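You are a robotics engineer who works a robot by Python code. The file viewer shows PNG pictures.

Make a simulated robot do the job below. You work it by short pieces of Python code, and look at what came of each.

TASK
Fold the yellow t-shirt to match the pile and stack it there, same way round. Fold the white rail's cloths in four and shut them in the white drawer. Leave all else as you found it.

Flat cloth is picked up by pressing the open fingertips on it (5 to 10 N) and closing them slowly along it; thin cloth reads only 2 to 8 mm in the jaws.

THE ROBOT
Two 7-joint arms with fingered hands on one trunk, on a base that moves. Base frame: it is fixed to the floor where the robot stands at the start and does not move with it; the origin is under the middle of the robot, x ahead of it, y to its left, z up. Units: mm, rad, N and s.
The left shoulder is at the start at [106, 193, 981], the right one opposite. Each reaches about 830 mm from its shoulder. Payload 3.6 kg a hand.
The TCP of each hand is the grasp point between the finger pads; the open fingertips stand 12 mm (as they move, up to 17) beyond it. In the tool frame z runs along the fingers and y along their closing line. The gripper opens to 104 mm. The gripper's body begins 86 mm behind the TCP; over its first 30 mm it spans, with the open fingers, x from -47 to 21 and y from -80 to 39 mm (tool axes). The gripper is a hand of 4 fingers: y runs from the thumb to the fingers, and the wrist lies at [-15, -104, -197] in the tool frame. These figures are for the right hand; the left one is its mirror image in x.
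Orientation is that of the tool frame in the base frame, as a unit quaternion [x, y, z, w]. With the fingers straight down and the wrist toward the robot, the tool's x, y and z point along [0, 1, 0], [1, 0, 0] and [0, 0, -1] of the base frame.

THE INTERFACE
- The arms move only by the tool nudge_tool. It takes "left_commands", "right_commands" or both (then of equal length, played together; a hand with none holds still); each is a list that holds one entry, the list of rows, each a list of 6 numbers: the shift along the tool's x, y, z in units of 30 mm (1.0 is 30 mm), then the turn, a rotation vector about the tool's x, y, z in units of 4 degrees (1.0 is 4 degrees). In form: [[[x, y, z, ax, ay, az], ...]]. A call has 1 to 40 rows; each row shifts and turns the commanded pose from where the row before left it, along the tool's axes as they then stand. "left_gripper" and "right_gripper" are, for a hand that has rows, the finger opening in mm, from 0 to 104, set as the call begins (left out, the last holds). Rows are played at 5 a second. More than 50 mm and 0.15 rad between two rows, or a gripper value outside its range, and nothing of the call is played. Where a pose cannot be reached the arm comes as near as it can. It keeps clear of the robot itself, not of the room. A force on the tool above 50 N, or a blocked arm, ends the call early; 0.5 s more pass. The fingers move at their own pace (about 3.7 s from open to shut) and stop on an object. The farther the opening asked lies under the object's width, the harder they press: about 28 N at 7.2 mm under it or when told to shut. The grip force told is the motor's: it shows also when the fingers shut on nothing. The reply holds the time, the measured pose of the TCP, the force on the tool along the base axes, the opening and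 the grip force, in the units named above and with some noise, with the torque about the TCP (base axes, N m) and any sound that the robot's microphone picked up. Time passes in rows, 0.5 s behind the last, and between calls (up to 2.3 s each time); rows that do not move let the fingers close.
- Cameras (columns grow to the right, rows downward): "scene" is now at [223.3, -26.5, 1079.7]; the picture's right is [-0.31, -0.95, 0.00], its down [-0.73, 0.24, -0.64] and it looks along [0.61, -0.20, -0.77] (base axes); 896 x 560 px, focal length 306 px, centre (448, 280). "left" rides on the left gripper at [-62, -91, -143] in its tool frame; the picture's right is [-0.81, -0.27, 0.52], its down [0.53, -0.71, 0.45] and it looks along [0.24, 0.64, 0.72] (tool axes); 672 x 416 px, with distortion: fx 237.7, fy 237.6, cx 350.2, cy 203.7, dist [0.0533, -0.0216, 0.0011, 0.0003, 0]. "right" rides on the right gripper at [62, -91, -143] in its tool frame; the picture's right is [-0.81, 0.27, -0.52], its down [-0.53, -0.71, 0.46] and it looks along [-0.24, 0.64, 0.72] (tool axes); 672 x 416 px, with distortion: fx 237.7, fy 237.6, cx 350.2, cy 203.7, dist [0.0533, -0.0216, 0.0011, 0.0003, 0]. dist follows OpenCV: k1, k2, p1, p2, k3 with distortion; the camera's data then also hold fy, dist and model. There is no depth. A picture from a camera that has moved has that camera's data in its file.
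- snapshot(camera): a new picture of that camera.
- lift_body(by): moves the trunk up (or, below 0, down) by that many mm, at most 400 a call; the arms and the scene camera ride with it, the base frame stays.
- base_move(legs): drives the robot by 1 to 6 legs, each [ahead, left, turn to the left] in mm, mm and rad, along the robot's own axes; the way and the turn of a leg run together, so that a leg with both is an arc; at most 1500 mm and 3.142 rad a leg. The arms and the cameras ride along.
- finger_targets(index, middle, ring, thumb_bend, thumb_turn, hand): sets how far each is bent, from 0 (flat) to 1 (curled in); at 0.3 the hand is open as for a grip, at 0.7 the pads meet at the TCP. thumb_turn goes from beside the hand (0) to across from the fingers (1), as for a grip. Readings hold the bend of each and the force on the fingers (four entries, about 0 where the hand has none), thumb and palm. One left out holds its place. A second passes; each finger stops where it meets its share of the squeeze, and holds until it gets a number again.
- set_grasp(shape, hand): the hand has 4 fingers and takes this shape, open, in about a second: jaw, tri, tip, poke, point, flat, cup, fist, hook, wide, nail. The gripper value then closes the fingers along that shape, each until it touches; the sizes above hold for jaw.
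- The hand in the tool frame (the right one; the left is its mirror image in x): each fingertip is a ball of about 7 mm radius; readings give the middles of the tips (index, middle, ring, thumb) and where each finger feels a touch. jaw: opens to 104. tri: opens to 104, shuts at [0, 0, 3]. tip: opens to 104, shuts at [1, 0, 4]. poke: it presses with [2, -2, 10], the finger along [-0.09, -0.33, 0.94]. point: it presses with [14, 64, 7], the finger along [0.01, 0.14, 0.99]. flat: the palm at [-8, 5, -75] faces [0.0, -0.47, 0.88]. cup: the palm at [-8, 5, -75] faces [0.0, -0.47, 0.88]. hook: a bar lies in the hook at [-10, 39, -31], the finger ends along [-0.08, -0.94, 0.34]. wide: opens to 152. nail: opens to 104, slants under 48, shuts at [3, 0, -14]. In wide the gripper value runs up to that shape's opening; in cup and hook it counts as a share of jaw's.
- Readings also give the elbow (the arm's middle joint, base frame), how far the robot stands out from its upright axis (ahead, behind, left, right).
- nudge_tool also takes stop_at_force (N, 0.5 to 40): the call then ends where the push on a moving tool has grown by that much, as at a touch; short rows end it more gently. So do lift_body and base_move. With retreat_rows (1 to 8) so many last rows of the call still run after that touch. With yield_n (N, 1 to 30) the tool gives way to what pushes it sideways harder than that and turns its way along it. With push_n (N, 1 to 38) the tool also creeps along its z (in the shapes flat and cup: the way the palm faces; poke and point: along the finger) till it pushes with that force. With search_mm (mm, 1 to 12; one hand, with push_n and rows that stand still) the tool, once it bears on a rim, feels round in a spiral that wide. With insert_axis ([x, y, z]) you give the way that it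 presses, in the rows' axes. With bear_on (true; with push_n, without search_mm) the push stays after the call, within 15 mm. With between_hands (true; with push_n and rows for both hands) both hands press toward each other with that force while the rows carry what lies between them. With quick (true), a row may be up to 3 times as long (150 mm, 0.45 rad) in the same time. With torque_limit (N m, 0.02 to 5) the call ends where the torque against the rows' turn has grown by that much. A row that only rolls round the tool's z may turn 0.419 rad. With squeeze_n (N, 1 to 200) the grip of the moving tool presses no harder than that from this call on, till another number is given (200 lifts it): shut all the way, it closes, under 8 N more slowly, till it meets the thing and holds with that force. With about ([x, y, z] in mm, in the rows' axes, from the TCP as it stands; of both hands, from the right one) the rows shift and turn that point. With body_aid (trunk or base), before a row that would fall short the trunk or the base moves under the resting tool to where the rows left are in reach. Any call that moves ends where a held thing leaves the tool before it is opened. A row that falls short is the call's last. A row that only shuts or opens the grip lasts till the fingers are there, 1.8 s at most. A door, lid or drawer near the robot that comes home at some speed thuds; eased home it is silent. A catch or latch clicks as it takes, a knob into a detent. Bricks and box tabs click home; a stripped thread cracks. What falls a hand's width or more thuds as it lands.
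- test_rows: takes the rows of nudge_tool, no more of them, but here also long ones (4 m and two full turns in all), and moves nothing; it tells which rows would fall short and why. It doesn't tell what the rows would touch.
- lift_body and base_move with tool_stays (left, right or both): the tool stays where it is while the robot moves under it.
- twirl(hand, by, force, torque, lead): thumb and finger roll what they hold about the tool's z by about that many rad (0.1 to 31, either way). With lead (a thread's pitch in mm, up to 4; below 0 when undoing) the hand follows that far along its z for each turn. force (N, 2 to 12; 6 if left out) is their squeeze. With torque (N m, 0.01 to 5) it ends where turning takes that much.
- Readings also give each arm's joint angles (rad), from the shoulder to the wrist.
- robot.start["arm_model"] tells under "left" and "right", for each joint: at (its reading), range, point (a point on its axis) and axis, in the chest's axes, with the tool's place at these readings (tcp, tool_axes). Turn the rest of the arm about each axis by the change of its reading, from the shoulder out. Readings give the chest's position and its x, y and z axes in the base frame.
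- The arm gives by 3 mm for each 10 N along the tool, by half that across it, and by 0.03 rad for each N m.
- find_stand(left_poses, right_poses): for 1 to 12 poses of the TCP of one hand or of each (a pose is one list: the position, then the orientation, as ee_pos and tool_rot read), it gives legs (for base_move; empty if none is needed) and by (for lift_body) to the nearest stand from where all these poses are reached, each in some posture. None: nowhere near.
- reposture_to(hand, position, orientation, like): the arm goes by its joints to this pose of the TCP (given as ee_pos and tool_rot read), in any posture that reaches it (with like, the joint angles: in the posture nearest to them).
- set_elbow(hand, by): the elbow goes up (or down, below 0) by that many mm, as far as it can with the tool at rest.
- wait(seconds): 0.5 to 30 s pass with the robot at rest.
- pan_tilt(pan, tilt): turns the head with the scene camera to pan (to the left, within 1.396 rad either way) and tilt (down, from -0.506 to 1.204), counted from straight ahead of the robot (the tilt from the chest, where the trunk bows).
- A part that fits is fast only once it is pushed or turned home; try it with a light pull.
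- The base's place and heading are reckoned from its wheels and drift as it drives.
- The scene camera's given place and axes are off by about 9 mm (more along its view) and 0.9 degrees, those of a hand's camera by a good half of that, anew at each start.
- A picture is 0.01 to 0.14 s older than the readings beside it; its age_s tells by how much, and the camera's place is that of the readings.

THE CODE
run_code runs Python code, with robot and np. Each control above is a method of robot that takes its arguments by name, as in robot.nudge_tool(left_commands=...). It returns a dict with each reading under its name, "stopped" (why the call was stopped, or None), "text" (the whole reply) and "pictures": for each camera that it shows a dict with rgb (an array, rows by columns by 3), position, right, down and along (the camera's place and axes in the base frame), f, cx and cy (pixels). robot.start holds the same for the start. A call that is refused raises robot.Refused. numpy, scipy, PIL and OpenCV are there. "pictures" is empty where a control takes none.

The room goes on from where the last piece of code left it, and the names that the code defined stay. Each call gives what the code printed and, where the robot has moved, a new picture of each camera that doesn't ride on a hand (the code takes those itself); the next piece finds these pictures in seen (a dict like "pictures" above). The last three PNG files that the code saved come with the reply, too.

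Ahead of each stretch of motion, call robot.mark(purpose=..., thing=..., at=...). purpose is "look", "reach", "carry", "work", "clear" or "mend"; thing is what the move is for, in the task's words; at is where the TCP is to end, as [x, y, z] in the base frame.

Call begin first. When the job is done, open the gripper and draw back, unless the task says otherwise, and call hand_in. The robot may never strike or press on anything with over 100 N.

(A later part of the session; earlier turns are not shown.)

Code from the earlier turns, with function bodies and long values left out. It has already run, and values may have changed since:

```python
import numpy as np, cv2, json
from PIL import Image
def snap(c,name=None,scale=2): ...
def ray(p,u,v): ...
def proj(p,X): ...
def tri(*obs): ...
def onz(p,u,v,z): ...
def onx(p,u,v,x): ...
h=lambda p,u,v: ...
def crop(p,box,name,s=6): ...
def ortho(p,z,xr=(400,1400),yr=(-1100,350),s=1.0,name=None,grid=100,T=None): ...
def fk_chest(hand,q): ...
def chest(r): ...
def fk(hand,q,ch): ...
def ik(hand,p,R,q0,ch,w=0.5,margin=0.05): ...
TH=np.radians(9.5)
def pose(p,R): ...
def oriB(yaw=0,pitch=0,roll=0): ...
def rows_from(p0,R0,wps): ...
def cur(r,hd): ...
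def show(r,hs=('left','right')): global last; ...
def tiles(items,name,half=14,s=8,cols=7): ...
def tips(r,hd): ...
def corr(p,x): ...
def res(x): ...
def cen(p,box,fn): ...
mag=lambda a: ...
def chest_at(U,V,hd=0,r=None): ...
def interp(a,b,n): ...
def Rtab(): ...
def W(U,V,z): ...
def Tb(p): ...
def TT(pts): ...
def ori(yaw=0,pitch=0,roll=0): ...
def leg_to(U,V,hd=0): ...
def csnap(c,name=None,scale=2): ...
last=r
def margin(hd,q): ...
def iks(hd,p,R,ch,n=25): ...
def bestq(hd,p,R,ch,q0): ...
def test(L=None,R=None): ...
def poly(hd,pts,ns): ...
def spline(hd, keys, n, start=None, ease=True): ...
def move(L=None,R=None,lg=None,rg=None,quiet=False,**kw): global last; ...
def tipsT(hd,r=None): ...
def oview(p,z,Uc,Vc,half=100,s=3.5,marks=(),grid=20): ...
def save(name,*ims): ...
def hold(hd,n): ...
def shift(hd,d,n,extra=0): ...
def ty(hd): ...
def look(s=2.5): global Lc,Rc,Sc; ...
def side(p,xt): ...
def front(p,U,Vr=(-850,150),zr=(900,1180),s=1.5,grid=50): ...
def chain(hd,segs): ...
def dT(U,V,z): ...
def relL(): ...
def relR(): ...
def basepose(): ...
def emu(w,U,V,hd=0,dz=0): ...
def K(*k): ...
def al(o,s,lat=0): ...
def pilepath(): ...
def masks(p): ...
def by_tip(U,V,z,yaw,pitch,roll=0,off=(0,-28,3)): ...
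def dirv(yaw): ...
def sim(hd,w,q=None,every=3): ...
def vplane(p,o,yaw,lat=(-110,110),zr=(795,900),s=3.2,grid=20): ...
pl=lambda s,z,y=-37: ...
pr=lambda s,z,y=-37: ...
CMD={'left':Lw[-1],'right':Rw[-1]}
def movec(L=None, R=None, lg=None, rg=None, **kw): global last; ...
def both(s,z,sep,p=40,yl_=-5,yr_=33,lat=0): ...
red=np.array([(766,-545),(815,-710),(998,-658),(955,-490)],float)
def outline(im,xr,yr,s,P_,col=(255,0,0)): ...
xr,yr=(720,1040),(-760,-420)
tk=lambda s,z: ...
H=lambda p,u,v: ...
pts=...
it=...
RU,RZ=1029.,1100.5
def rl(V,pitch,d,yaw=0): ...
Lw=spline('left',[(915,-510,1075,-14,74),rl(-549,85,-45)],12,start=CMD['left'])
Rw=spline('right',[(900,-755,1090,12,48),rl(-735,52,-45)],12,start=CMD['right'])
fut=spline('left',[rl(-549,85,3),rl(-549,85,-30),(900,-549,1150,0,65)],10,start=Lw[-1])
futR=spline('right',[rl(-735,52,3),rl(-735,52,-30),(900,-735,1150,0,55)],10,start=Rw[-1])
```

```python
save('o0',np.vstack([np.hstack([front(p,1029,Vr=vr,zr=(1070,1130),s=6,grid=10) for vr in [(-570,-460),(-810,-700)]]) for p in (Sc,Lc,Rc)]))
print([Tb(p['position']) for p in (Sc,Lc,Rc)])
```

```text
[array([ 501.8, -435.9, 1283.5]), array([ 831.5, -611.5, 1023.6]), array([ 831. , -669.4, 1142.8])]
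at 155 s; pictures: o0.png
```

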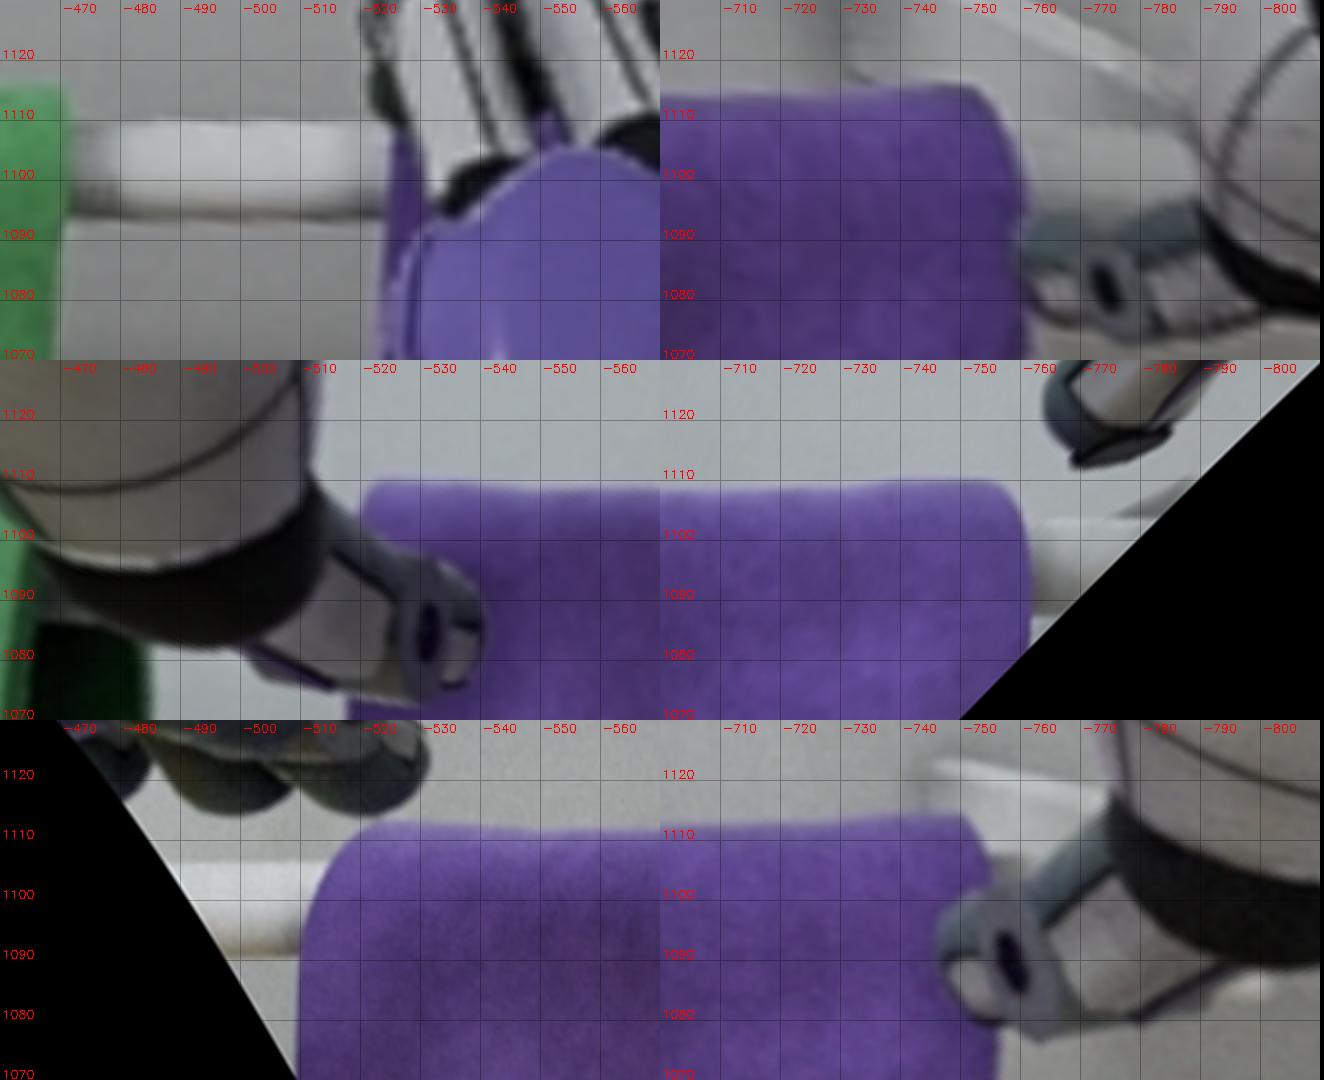

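```python
RU,RZ=1035.,1097.8
def resync():
    for hd in ('left','right'): CMD[hd]=cur(last,hd)
resync()
Lw=spline('left',[rl(-547,85,-25),rl(-547,85,2)],8,start=CMD['left'])
Rw=spline('right',[rl(-733,52,-25),rl(-733,52,2)],8,start=CMD['right'])
r=movec(Lw,Rw,stop_at_force=5)
if r and r['stopped'] is None:
    look();save('h0',np.array(Image.open('h.png')))
    movec([CMD['left']]*6,[CMD['right']]*6,lg=0,rg=0,squeeze_n=8)
    print(last['left_fingertips'],last['right_fingertips'],last['left_finger forces'],last['right_finger forces'])
look()
```

```text
stopped: None t 158.0
  left [1036.1 -547.  1098.1] err [-0.9  0.   0.5] F [-0.4, 0.5, -0.2] open 37.0 grip 0.0 q [ 1.45  0.14 -1.15  1.24 -1.23 -1.23  1.7 ]
  right [1035.9 -733.1 1096.6] err [-0.7 -0.1  0. ] F [-0.9, 0.3, -0.5] open 38.4 grip 0.0 q [ 2.18  0.71 -1.92  1.4  -0.35 -0.44  2.12]
stopped: None t 162.2
  left [1036.9 -546.8 1100.2] err [-0.1  0.2  2.6] F [1.1, 0.7, 4.8] open 10.1 grip 7.7 q [ 1.45  0.14 -1.15  1.24 -1.24 -1.22  1.71]
  right [1036.3 -733.1 1096.6] err [-0.3 -0.1  0. ] F [1.6, 0.2, 0.6] open 8.1 grip 7.4 q [ 2.18  0.7  -1.92  1.4  -0.35 -0.44  2.12]
[[-5.6, 13.6, 5.4], [11.0, 13.8, 5.0], [27.4, 11.8, 1.2], [0.3, -15.8, 2.9]] [[6.8, 14.9, 4.9], [-11.8, 14.7, 5.2], [-27.3, 14.3, 0.0], [0.1, -13.6, 4.4]] [0.0, 0.0, 2.1, 0.0, 0.0, 0.0] [0.0, 0.0, 1.2, 0.1, 0.1, 0.0]
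at 162 s; pictures: scene, h0.png, h.png
```

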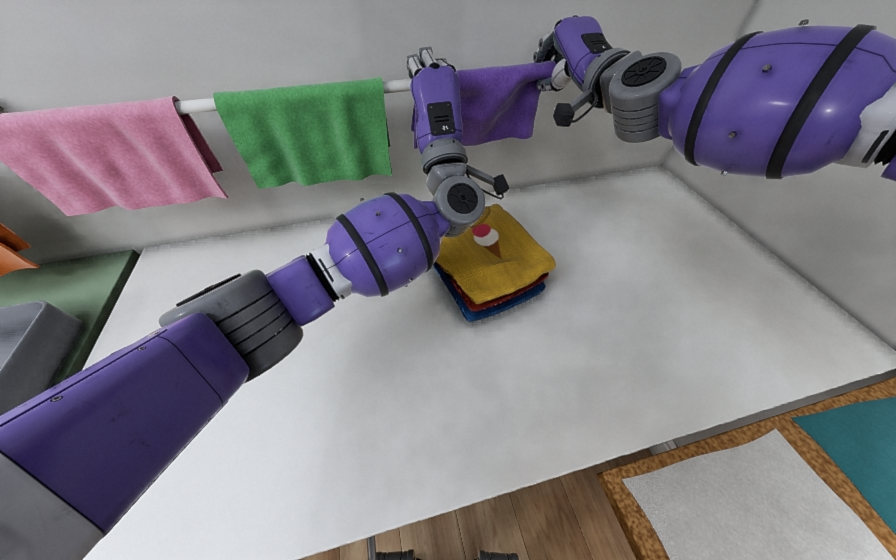

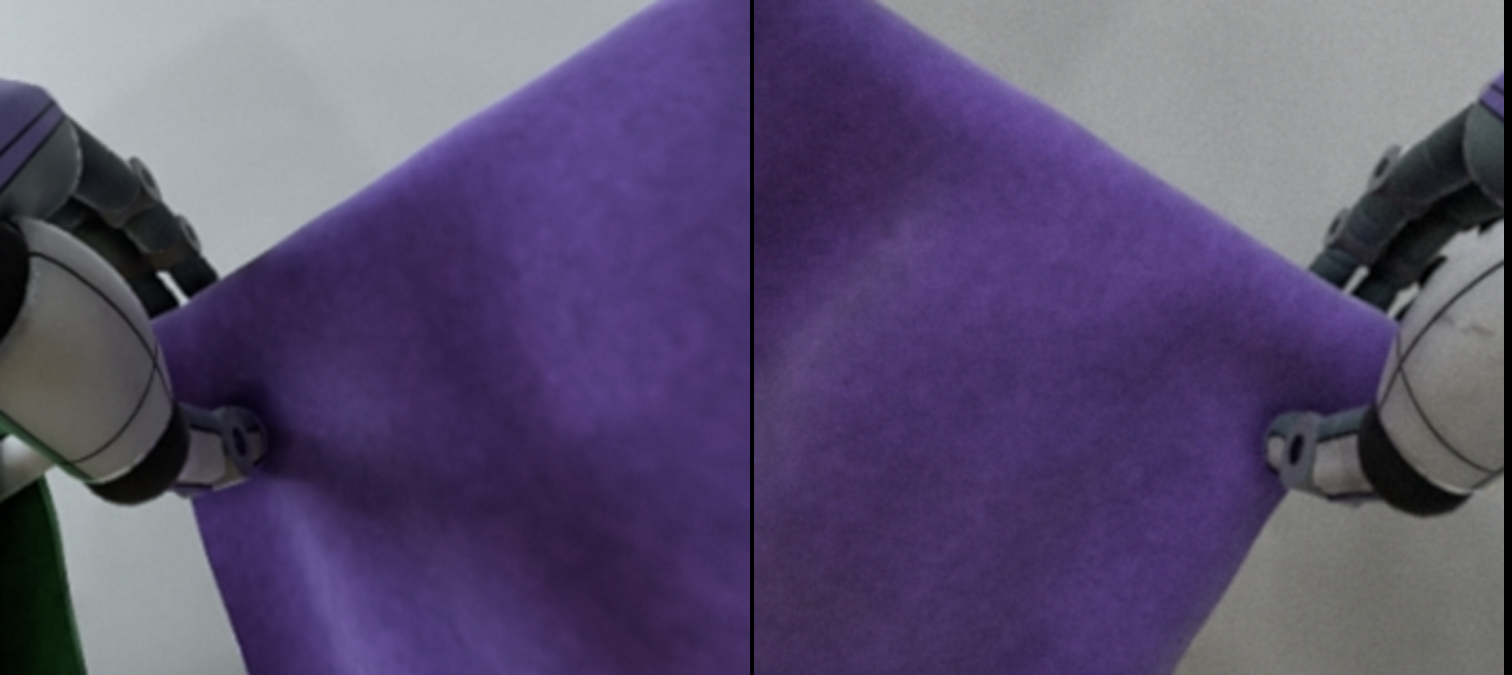

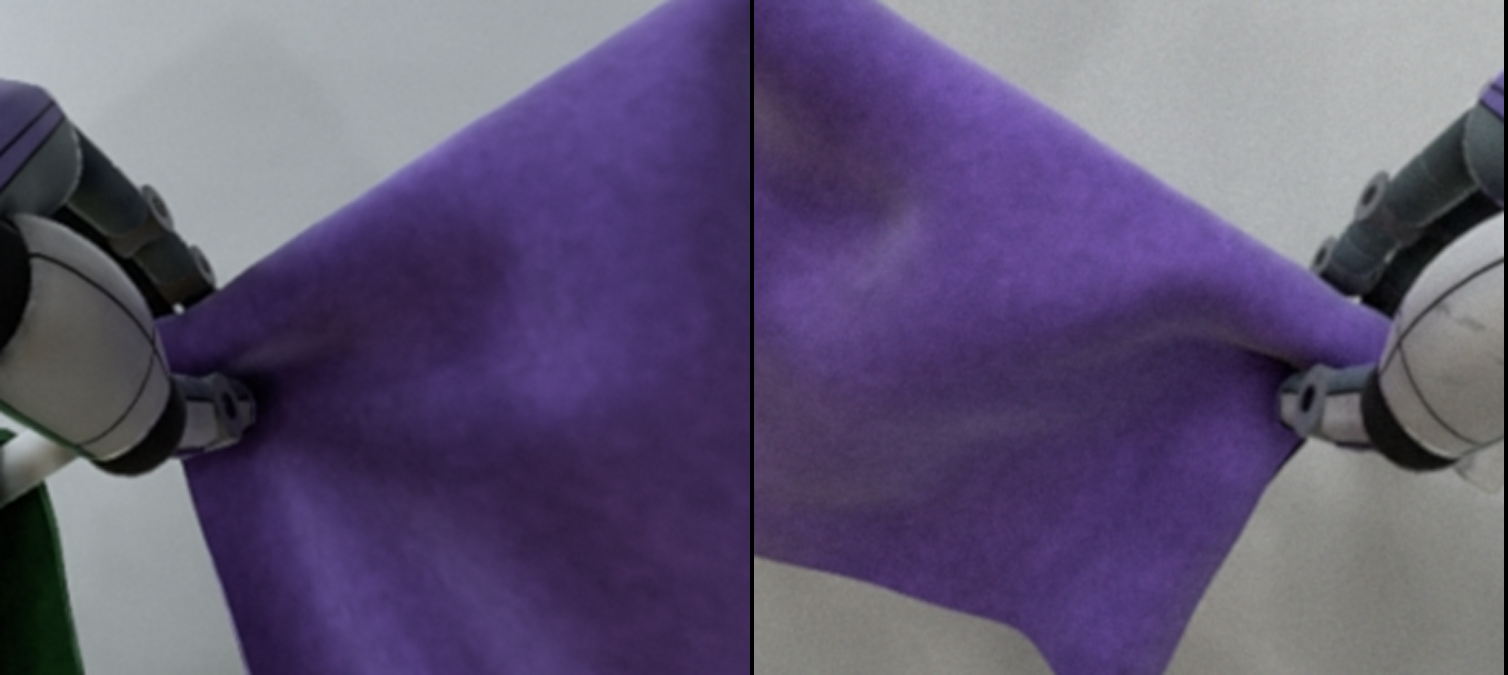

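```python
up=lambda k,dz:(k[0],k[1],k[2]+dz)+tuple(k[3:])
Lw=spline('left',[up(rl(-547,85,-3),3.5),up(rl(-547,85,-24),3.5)],20,start=CMD['left'],ease=False);Lw+=[Lw[-1]]*2
Rw=spline('right',[rl(-733,52,-3),rl(-733,52,-24)],20,start=CMD['right'],ease=False);Rw+=[Rw[-1]]*2
movec(Lw,Rw,lg=0,rg=0,squeeze_n=9)
print(last['left_fingertips'],last['right_fingertips']);look()
```

```text
stopped: None t 167.1
  left [1010.9 -547.  1103.3] err [-0.2  0.  -0.1] F [0.0, 0.5, -0.1] open 8.7 grip 8.6 q [ 1.42  0.16 -1.16  1.36 -1.22 -1.27  1.62]
  right [1015.4 -732.9 1112.6] err [-0.7  0.1  0. ] F [-0.6, 0.5, 0.1] open 7.1 grip 9.4 q [ 2.26  0.77 -1.96  1.51 -0.29 -0.48  2.08]
[[-6.9, 7.3, 4.4], [11.3, 8.0, 2.6], [27.4, 5.1, 0.2], [0.7, -11.3, 2.0]] [[5.5, 10.2, 3.0], [-11.1, 10.9, 3.2], [-27.6, 11.1, 0.3], [-0.1, -7.9, 2.2]]
at 167 s; pictures: scene, h.png
```

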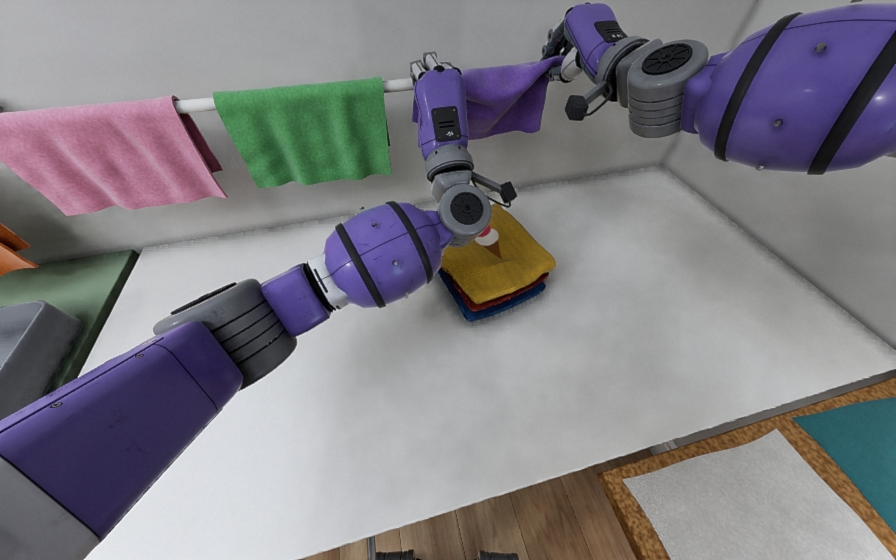

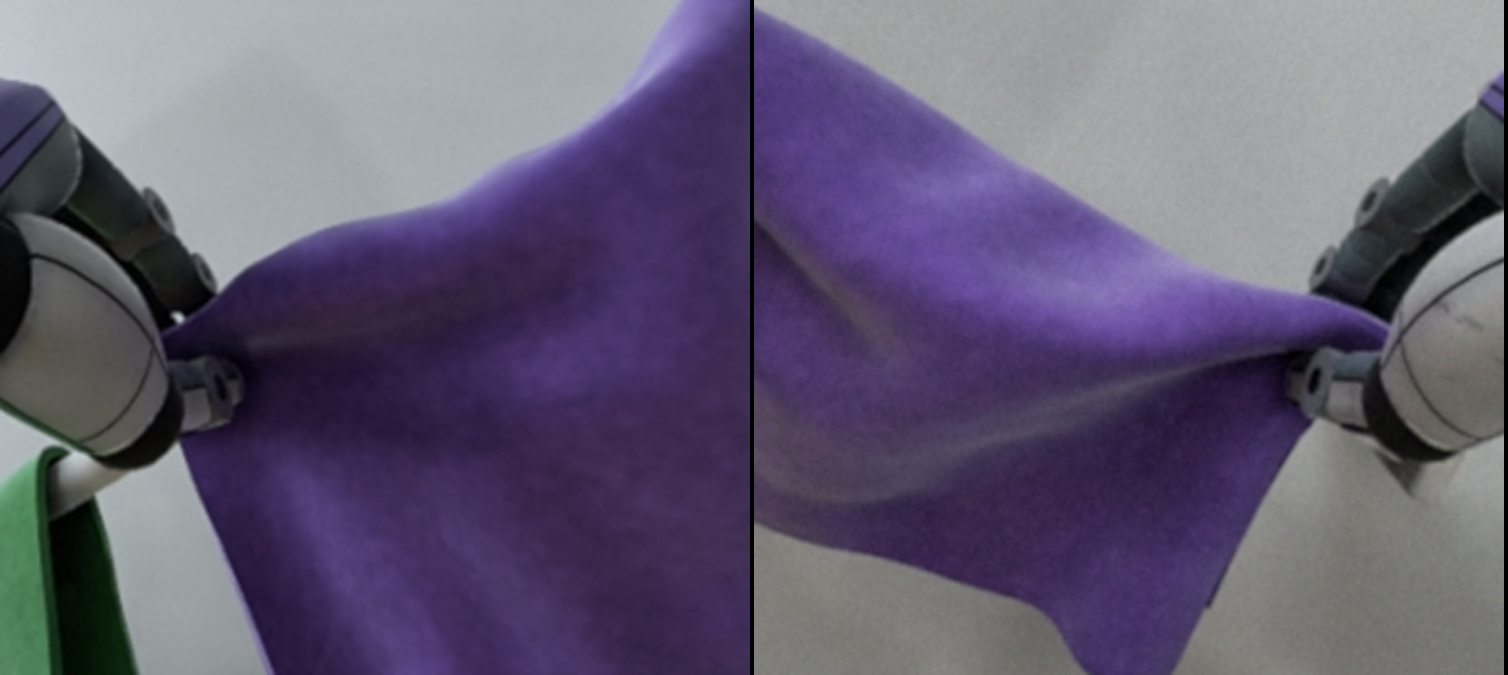

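```python
robot.mark(purpose="carry", thing="purple cloth, folded in half, from the rail to the table", at=W(600,-452,815).tolist())
Lw=spline('left',[(990,-547,1125,0,74),(950,-547,1160,0,60),(900,-547,1170,0,48)],14,start=CMD['left'])
Rw=spline('right',[(992,-733,1130,0,52),(950,-733,1160,0,50),(900,-733,1170,0,48)],14,start=CMD['right'])
movec(Lw,Rw,lg=0,rg=0,squeeze_n=16);look()
Image.fromarray(np.hstack([Lc['rgb'],Rc['rgb']])).save('lr.png')
```

```text
stopped: None t 170.7
  left [ 900.  -546.8 1169.8] err [ 0.   0.2 -0.2] F [-0.1, 0.6, -0.2] open 0.7 grip 16.1 q [ 1.5  -0.03 -0.86  1.9  -0.55 -1.79  0.78]
  right [ 899.5 -733.6 1169.1] err [-0.5 -0.6 -0.9] F [-0.1, 0.1, -0.5] open 4.8 grip 15.8 q [ 2.58  1.08 -2.07  2.    0.18 -0.57  1.66]
at 171 s; pictures: scene, h.png, lr.png
```

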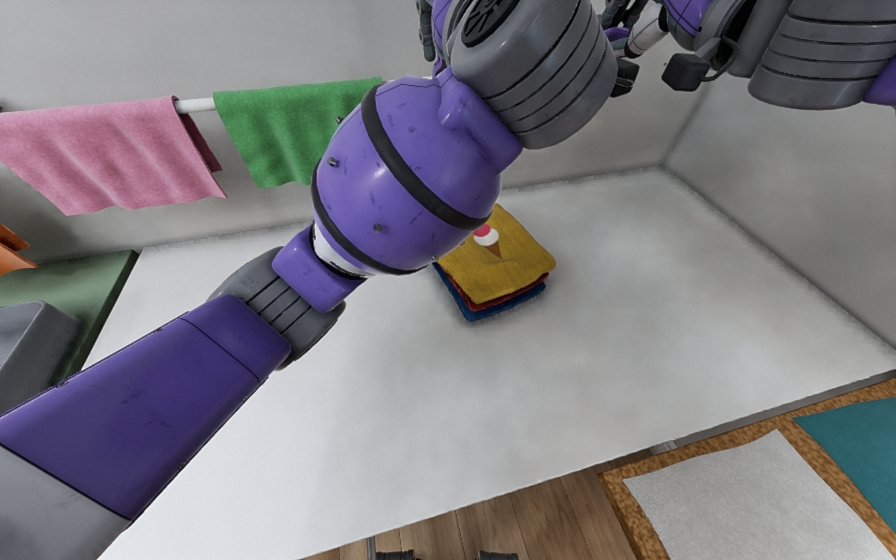

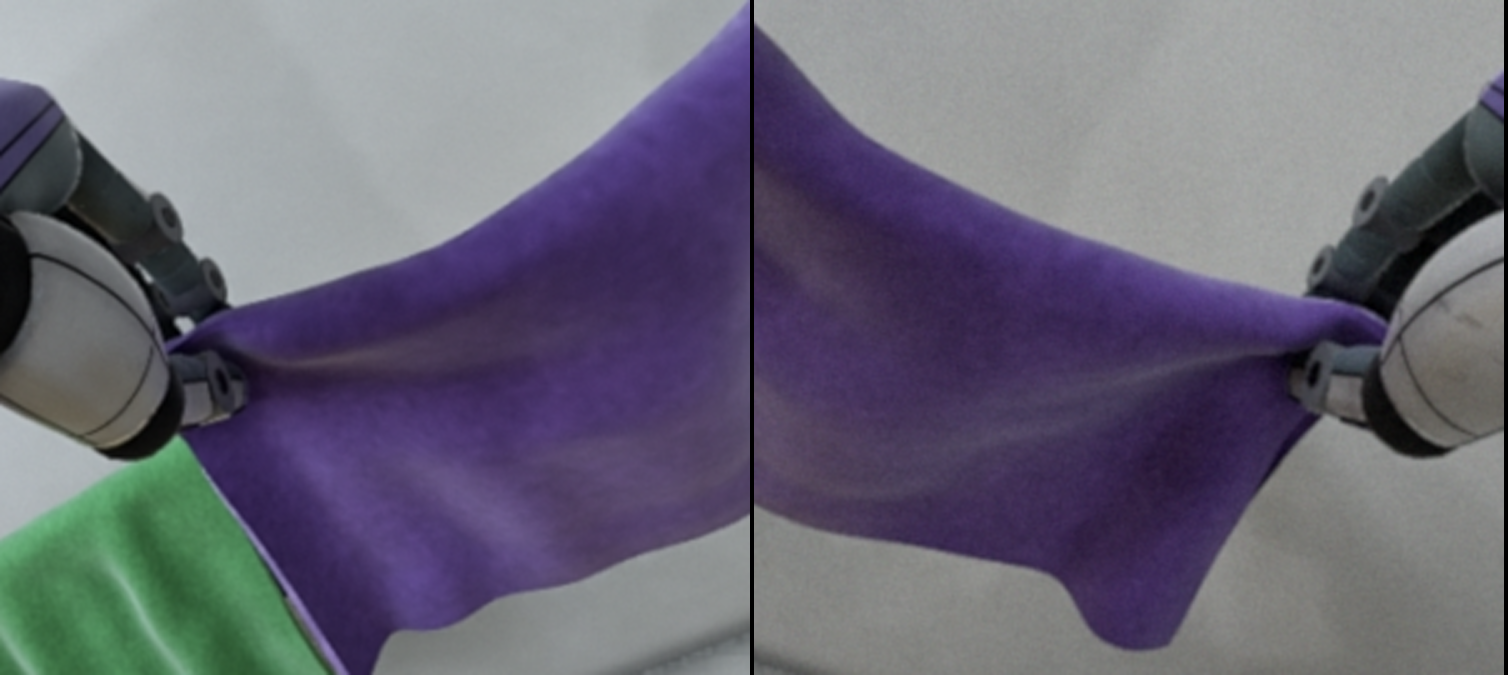

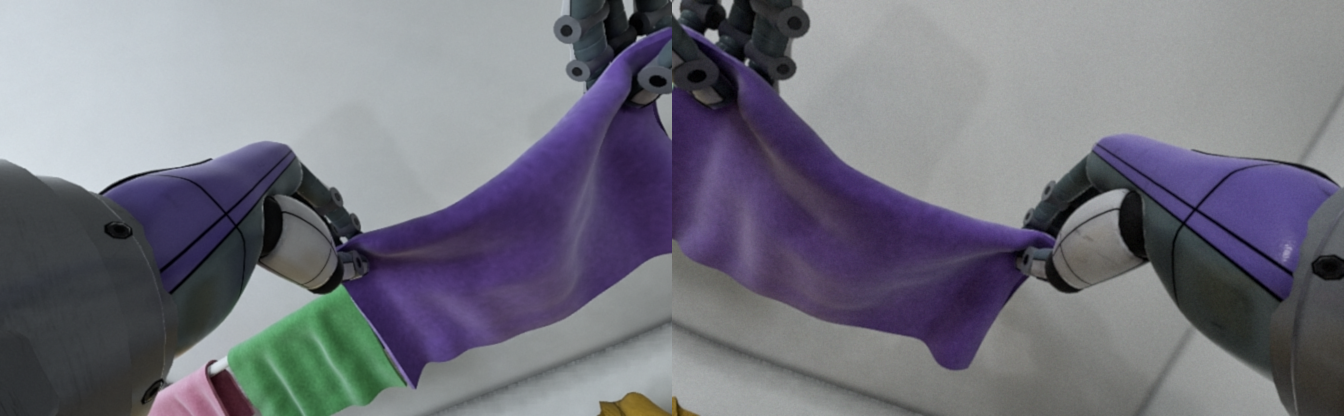

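```python
lg=leg_to(245,-370,0);print(lg)
r=robot.base_move(legs=[lg]);show(r);resync();print(Tb(basepose()[0]),np.degrees(basepose()[1]-TH))
def pair(U,Vc,z,p,sep=186,yaw=0): return (U,Vc+sep/2,z,-yaw,p),(U,Vc-sep/2,z,yaw,p)
def laypath(Vc,Ue,p_end=25,sep=186):
    return [pair(Ue+175,Vc,1030,42,sep),pair(Ue+150,Vc,945,36,sep),pair(Ue+105,Vc,895,32,sep),pair(Ue+50,Vc,855,28,sep),pair(Ue,Vc,820,p_end,sep)]
for Vc,Ue,pe in [(-540,590,20),(-520,590,20),(-540,600,10)]:
    ks=laypath(Vc,Ue,pe)
    Lw=spline('left',[k[0] for k in ks],24);Rw=spline('right',[k[1] for k in ks],24);print(Vc,Ue,pe,test(Lw,Rw))
look();Image.fromarray(np.hstack([Lc['rgb'],Rc['rgb']])).save('lr.png')
```

```text
[-85.6939205835194, 2.770227949559565, 0.2625594007647093]
stopped: None t 174.0
left T [ 837.4 -382.3 1170.1] F [-0.4, 0.3, -0.2] open 0.7 grip 15.6 ff [0.0, 0.0, 0.0, 0.0, 0.1, 0.1] elbow [ 591.4 -210.5 1030. ] q [1.503, -0.031, -0.86, 1.901, -0.546, -1.791, 0.778]
right T [ 884.2 -563.1 1169.6] F [-0.2, 0.2, -0.3] open 4.8 grip 15.9 ff [0.0, 0.0, 0.1, 0.0, 0.0, 0.0] elbow [ 465.9 -827.2 1250. ] q [2.583, 1.082, -2.072, 1.998, 0.178, -0.574, 1.665]
   trunk travel left (down, up): [-409.0, 127.0]
   robot x, y, heading: [303.8, -321.0, 0.162]
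   stands out: [670.0, 260.0, 260.0, 530.0]
   chest position: [354.1, -315.5, 1185.3]
   chest axes: [[0.8759, 0.1414, -0.4613], [-0.1595, 0.9872, -0.0002], [0.4554, 0.0738, 0.8872]]
   head pan, tilt: [0.0, 0.902]
[ 246.7 -366.7    0. ] -0.32214329640551
-540 590 20 every row is in reach
-520 590 20 every row is in reach
-540 600 10 every row is in reach
at 175 s; pictures: scene, h.png, lr.png
```

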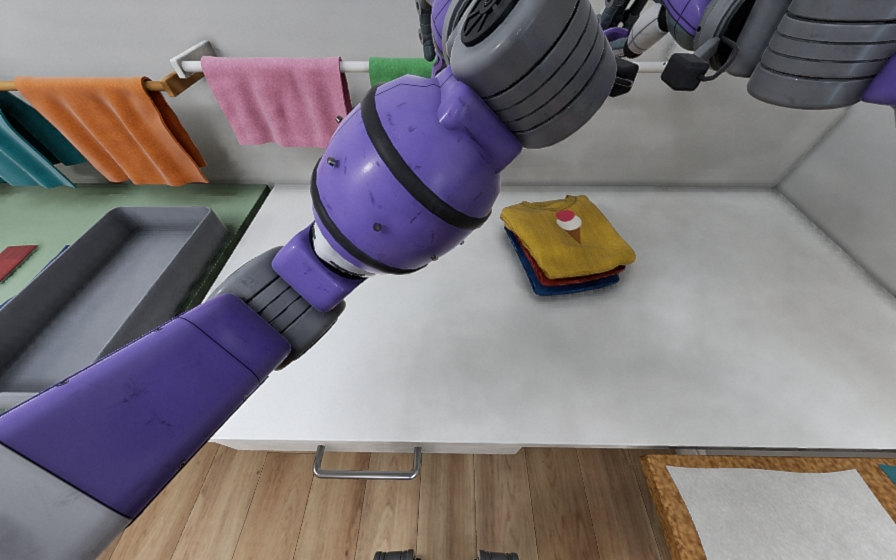

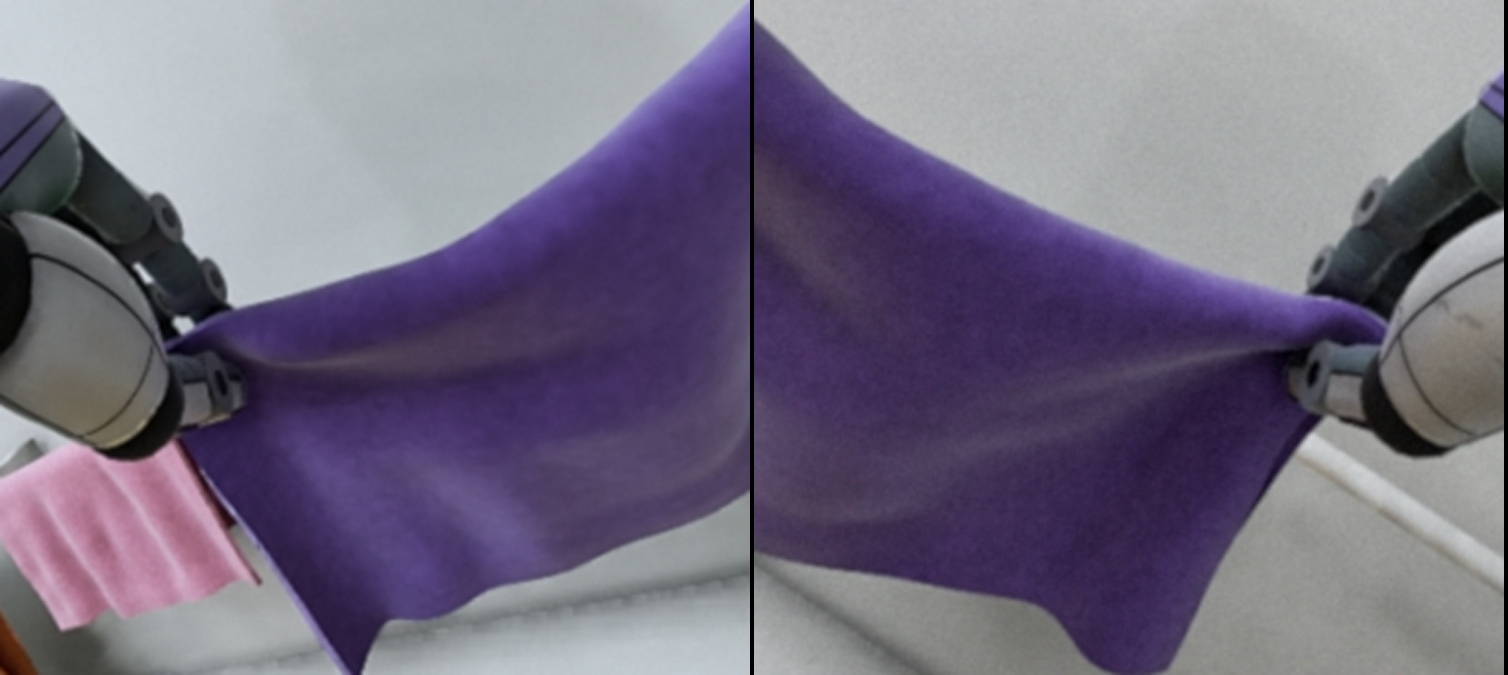

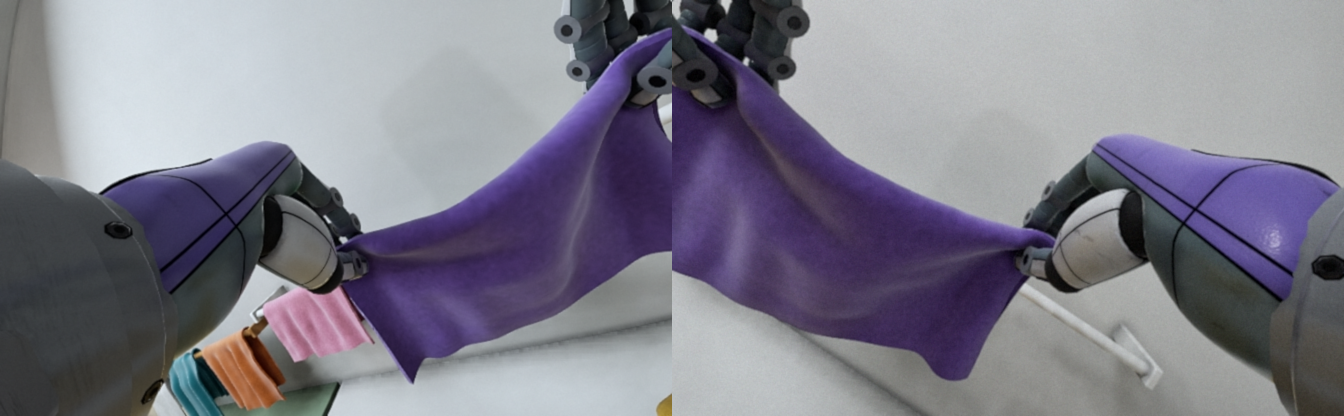

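```python
print(Tb(onz(Sc,448,442,799)),Tb(onz(Sc,700,446,799)))
def laypath(Vc,Ue,p_end=22,sep=191):
    return [pair(Ue+175,Vc,1040,42,sep),pair(Ue+140,Vc,940,36,sep),pair(Ue+100,Vc,892,32,sep),pair(Ue+48,Vc,851,27,sep),pair(Ue,Vc,819,p_end,sep)]
ks=laypath(-540,578)
robot.mark(purpose="carry", thing="purple cloth, folded in half, onto the table", at=W(*ks[-1][0][:3]).tolist())
Lw=spline('left',[k[0] for k in ks],28);Rw=spline('right',[k[1] for k in ks],28);sim('left',Lw);sim('right',Rw)
if movec(Lw,Rw):
    look();Image.fromarray(np.hstack([Lc['rgb'],Rc['rgb']])).save('lr.png')
    save('o0',oview(Lc,804,640,-540,half=150,s=2.3),oview(Rc,804,640,-540,half=150,s=2.3))
```

```text
[ 513.6 -374.6  799. ] [ 508.5 -729.6  799. ]
left min z elbow/forearm/wrist [874, 885, 963] max err 0.0 end q [ 0.72  0.17 -1.44  2.13 -0.78 -1.76  1.21] end elbow [ 394.7 -154.4  873.6]
right min z elbow/forearm/wrist [1143, 1070, 963] max err 0.0 end q [ 1.85  1.47 -2.57  2.49 -0.72 -1.15  2.02] end elbow [ 354.9 -871.2 1142.7]
stopped: None t 181.6
  left [ 578.  -444.9  818.9] err [ 0.  -0.4 -0.1] F [-0.1, 0.5, 0.6] open 0.0 grip 15.5 q [ 0.73  0.17 -1.45  2.13 -0.77 -1.77  1.22]
  right [ 578.2 -636.   818.7] err [ 0.2 -0.5 -0.3] F [0.4, 0.0, -0.1] open 4.6 grip 16.3 q [ 1.47  1.5  -2.16  2.48 -0.72 -1.12  1.98]
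at 182 s; pictures: scene, h.png, lr.png, o0.png
```

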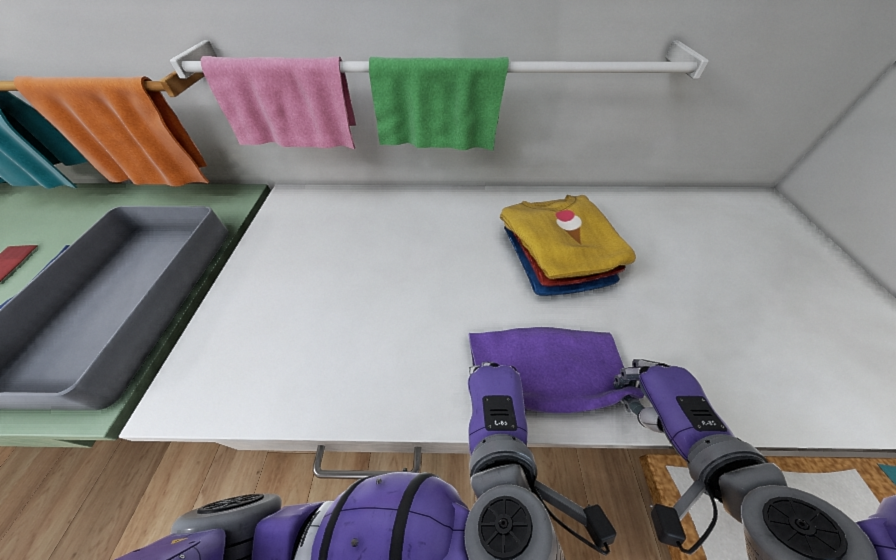

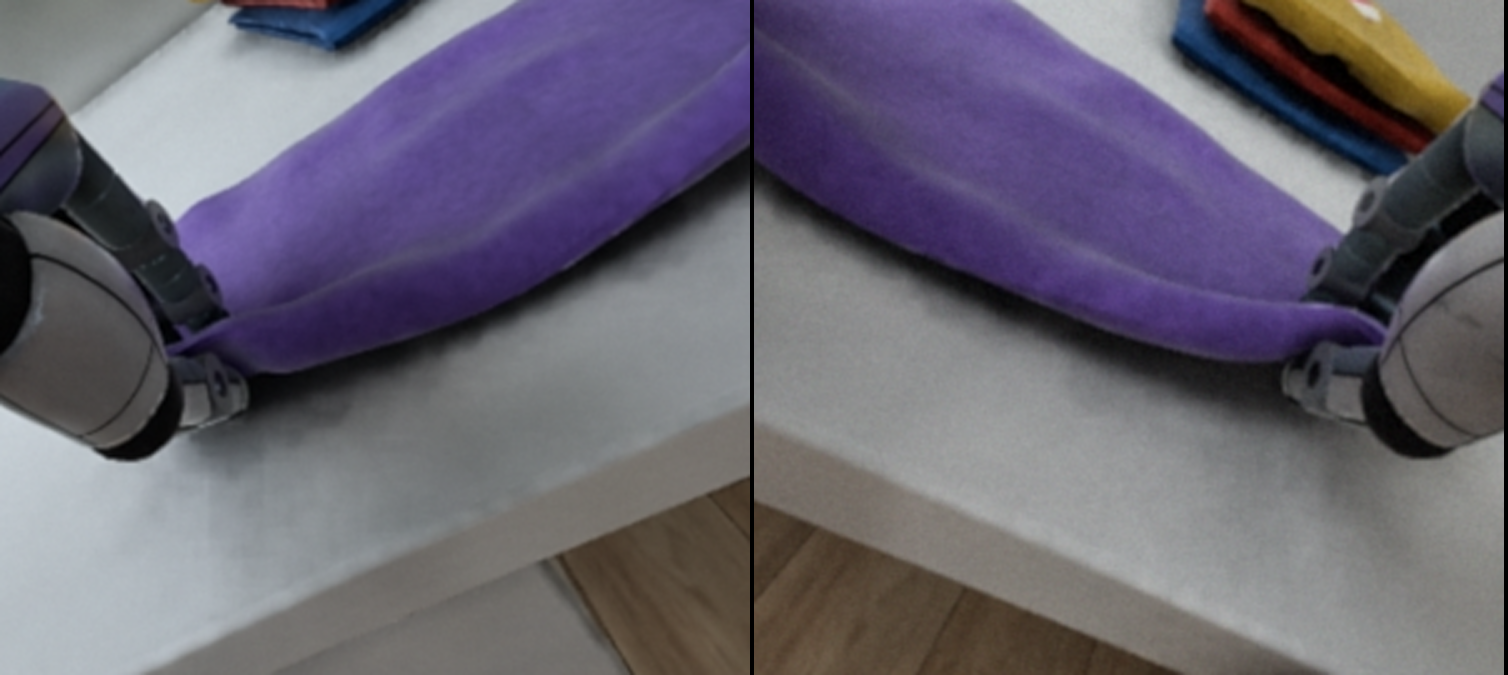

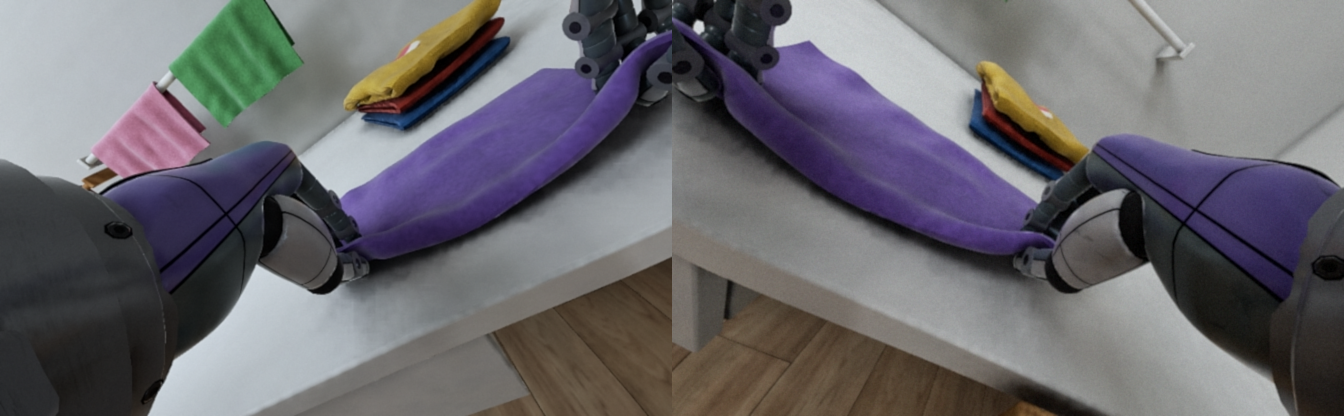

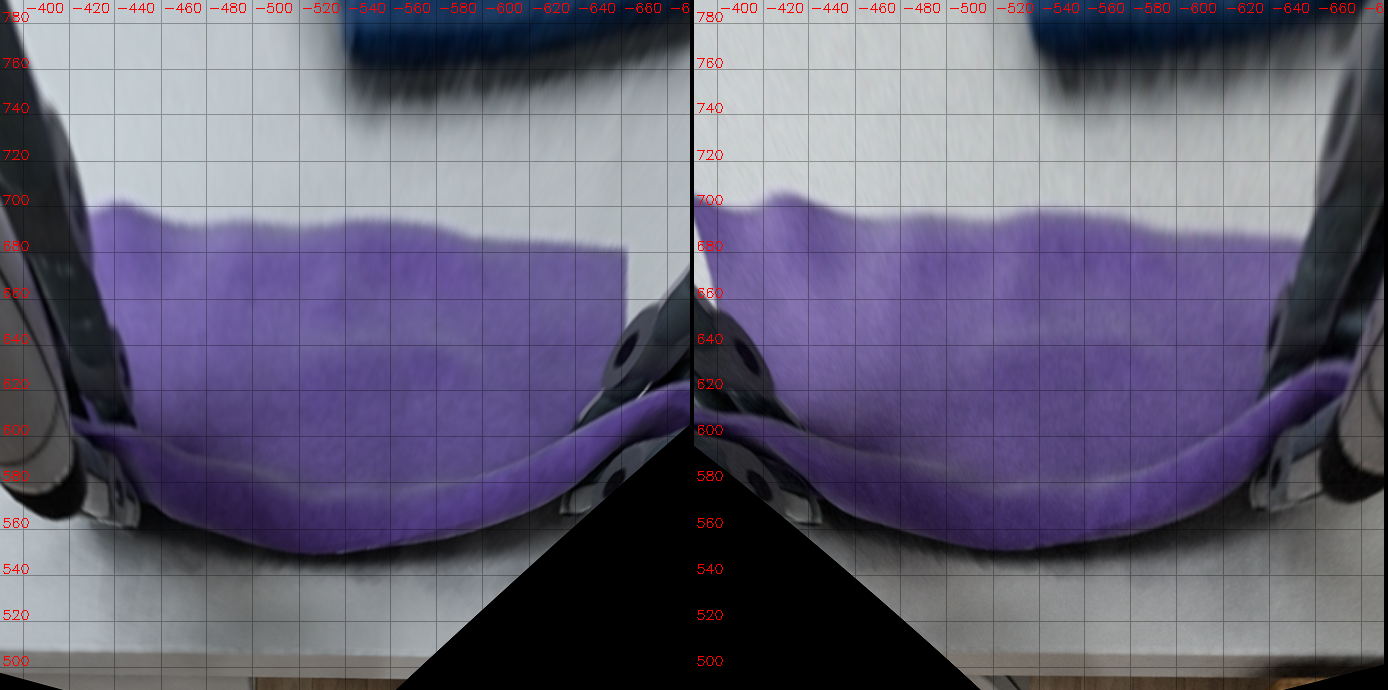

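```python
import inspect
look()
show(last)
print(CMD)
```

```text
stopped: None t 181.6
left T [ 578.  -444.9  818.9] F [-0.1, 0.5, 0.6] open 0.0 grip 15.5 ff [0.0, 0.1, 0.0, 0.1, 0.1, 0.0] elbow [ 398.1 -153.8  874. ] q [0.731, 0.169, -1.447, 2.128, -0.771, -1.772, 1.218]
right T [ 578.2 -636.   818.7] F [0.4, 0.0, -0.1] open 4.6 grip 16.3 ff [0.0, 0.0, 0.1, 0.0, 0.0, 0.0] elbow [ 341.7 -872.4 1137. ] q [1.466, 1.499, -2.162, 2.485, -0.721, -1.121, 1.984]
   left joints allow a turn about the tool's z of: [5.411, -0.873]
   right joints allow a turn about the tool's z of: [0.175, -1.047]
   trunk travel left (down, up): [-409.0, 127.0]
   robot x, y, heading: [303.5, -321.0, 0.162]
   stands out: [370.0, 260.0, 280.0, 570.0]
   chest position: [354.3, -315.6, 1185.3]
   chest axes: [[0.8756, 0.1418, -0.4617], [-0.1599, 0.9871, 0.0], [0.4557, 0.0738, 0.887]]
   head pan, tilt: [0.0, 0.902]
{'left': (array([ 643.43673849, -343.0064337 ,  819.        ]), array([[-1.65047606e-01,  9.14468086e-01,  3.69469089e-01],
       [ 9.86285602e-01,  1.53029475e-01,  6.18279214e-02],
       [ 1.11022302e-16,  3.74606593e-01, -9.27183855e-01]])), 'right': (array([ 674.96083121, -531.38698359,  819.        ]), array([[-1.65047606e-01,  9.14468086e-01,  3.69469089e-01],
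       [ 9.86285602e-01,  1.53029475e-01,  6.18279214e-02],
       [ 1.11022302e-16,  3.74606593e-01, -9.27183855e-01]]))}
at 182 s; pictures: h.png
```

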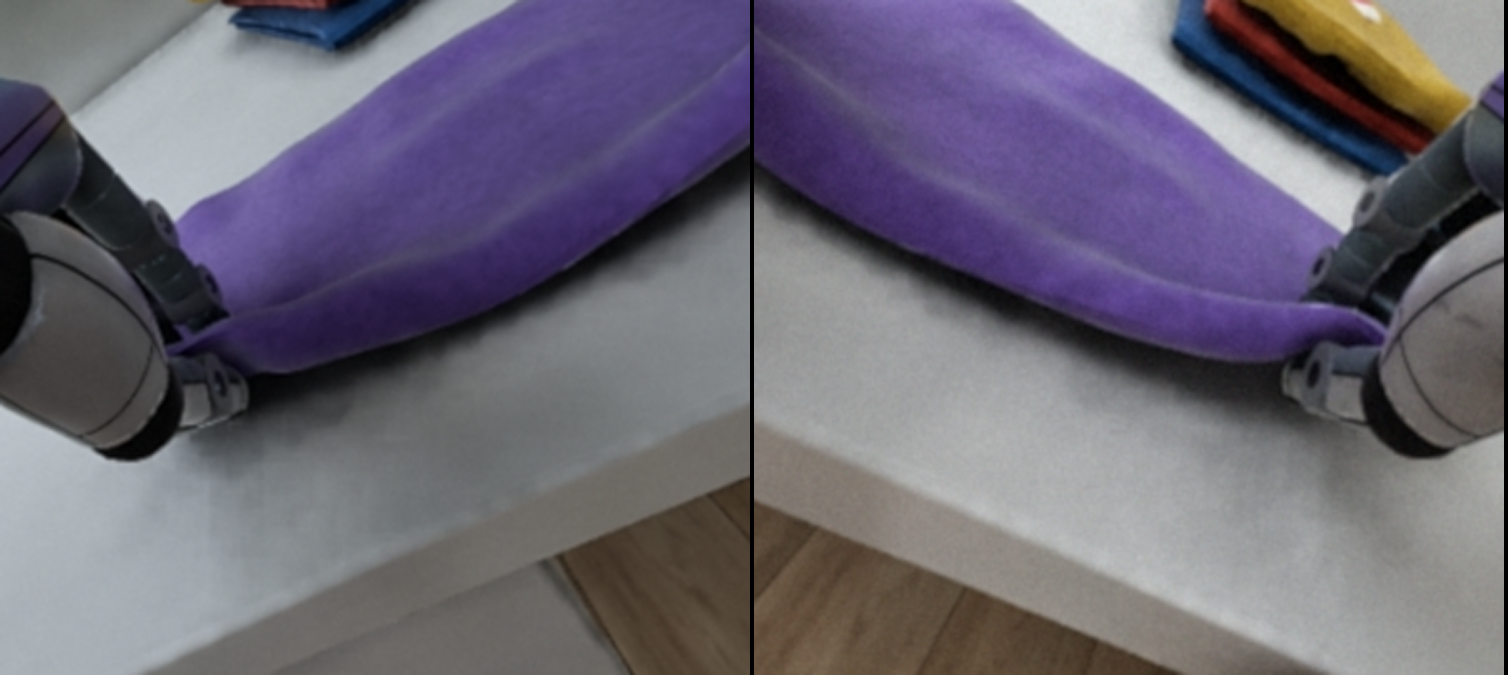

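```python
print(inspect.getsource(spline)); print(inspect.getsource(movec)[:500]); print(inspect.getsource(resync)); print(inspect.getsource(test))
save('s',cv2.resize(Sc['rgb'],None,fx=1.7,fy=1.7,interpolation=cv2.INTER_CUBIC))
save('l',cv2.resize(Lc['rgb'],None,fx=1.2,fy=1.2),cv2.resize(Rc['rgb'],None,fx=1.2,fy=1.2))
```

```text
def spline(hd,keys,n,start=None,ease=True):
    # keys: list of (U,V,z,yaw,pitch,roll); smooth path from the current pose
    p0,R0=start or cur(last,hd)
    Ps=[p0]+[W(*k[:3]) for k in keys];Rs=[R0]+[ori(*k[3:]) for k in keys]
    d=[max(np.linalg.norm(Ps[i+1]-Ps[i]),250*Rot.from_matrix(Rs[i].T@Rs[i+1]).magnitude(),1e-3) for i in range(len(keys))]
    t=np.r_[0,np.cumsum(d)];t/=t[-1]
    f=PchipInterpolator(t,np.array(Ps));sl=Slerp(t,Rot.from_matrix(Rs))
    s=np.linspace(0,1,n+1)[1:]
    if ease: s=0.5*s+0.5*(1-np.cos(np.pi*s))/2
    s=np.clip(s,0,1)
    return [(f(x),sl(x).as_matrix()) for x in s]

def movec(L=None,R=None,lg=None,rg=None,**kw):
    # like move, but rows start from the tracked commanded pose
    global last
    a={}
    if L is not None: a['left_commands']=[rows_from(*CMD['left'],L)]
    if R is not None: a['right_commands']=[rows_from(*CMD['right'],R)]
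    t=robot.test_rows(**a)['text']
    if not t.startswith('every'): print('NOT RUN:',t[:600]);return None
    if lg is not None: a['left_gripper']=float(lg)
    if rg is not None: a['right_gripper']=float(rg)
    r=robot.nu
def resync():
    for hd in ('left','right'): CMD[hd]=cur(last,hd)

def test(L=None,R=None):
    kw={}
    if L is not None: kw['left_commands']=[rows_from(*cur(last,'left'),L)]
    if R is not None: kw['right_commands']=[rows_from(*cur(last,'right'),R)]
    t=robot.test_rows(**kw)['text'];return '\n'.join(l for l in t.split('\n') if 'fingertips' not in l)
at 182 s; pictures: s.png, l.png
```

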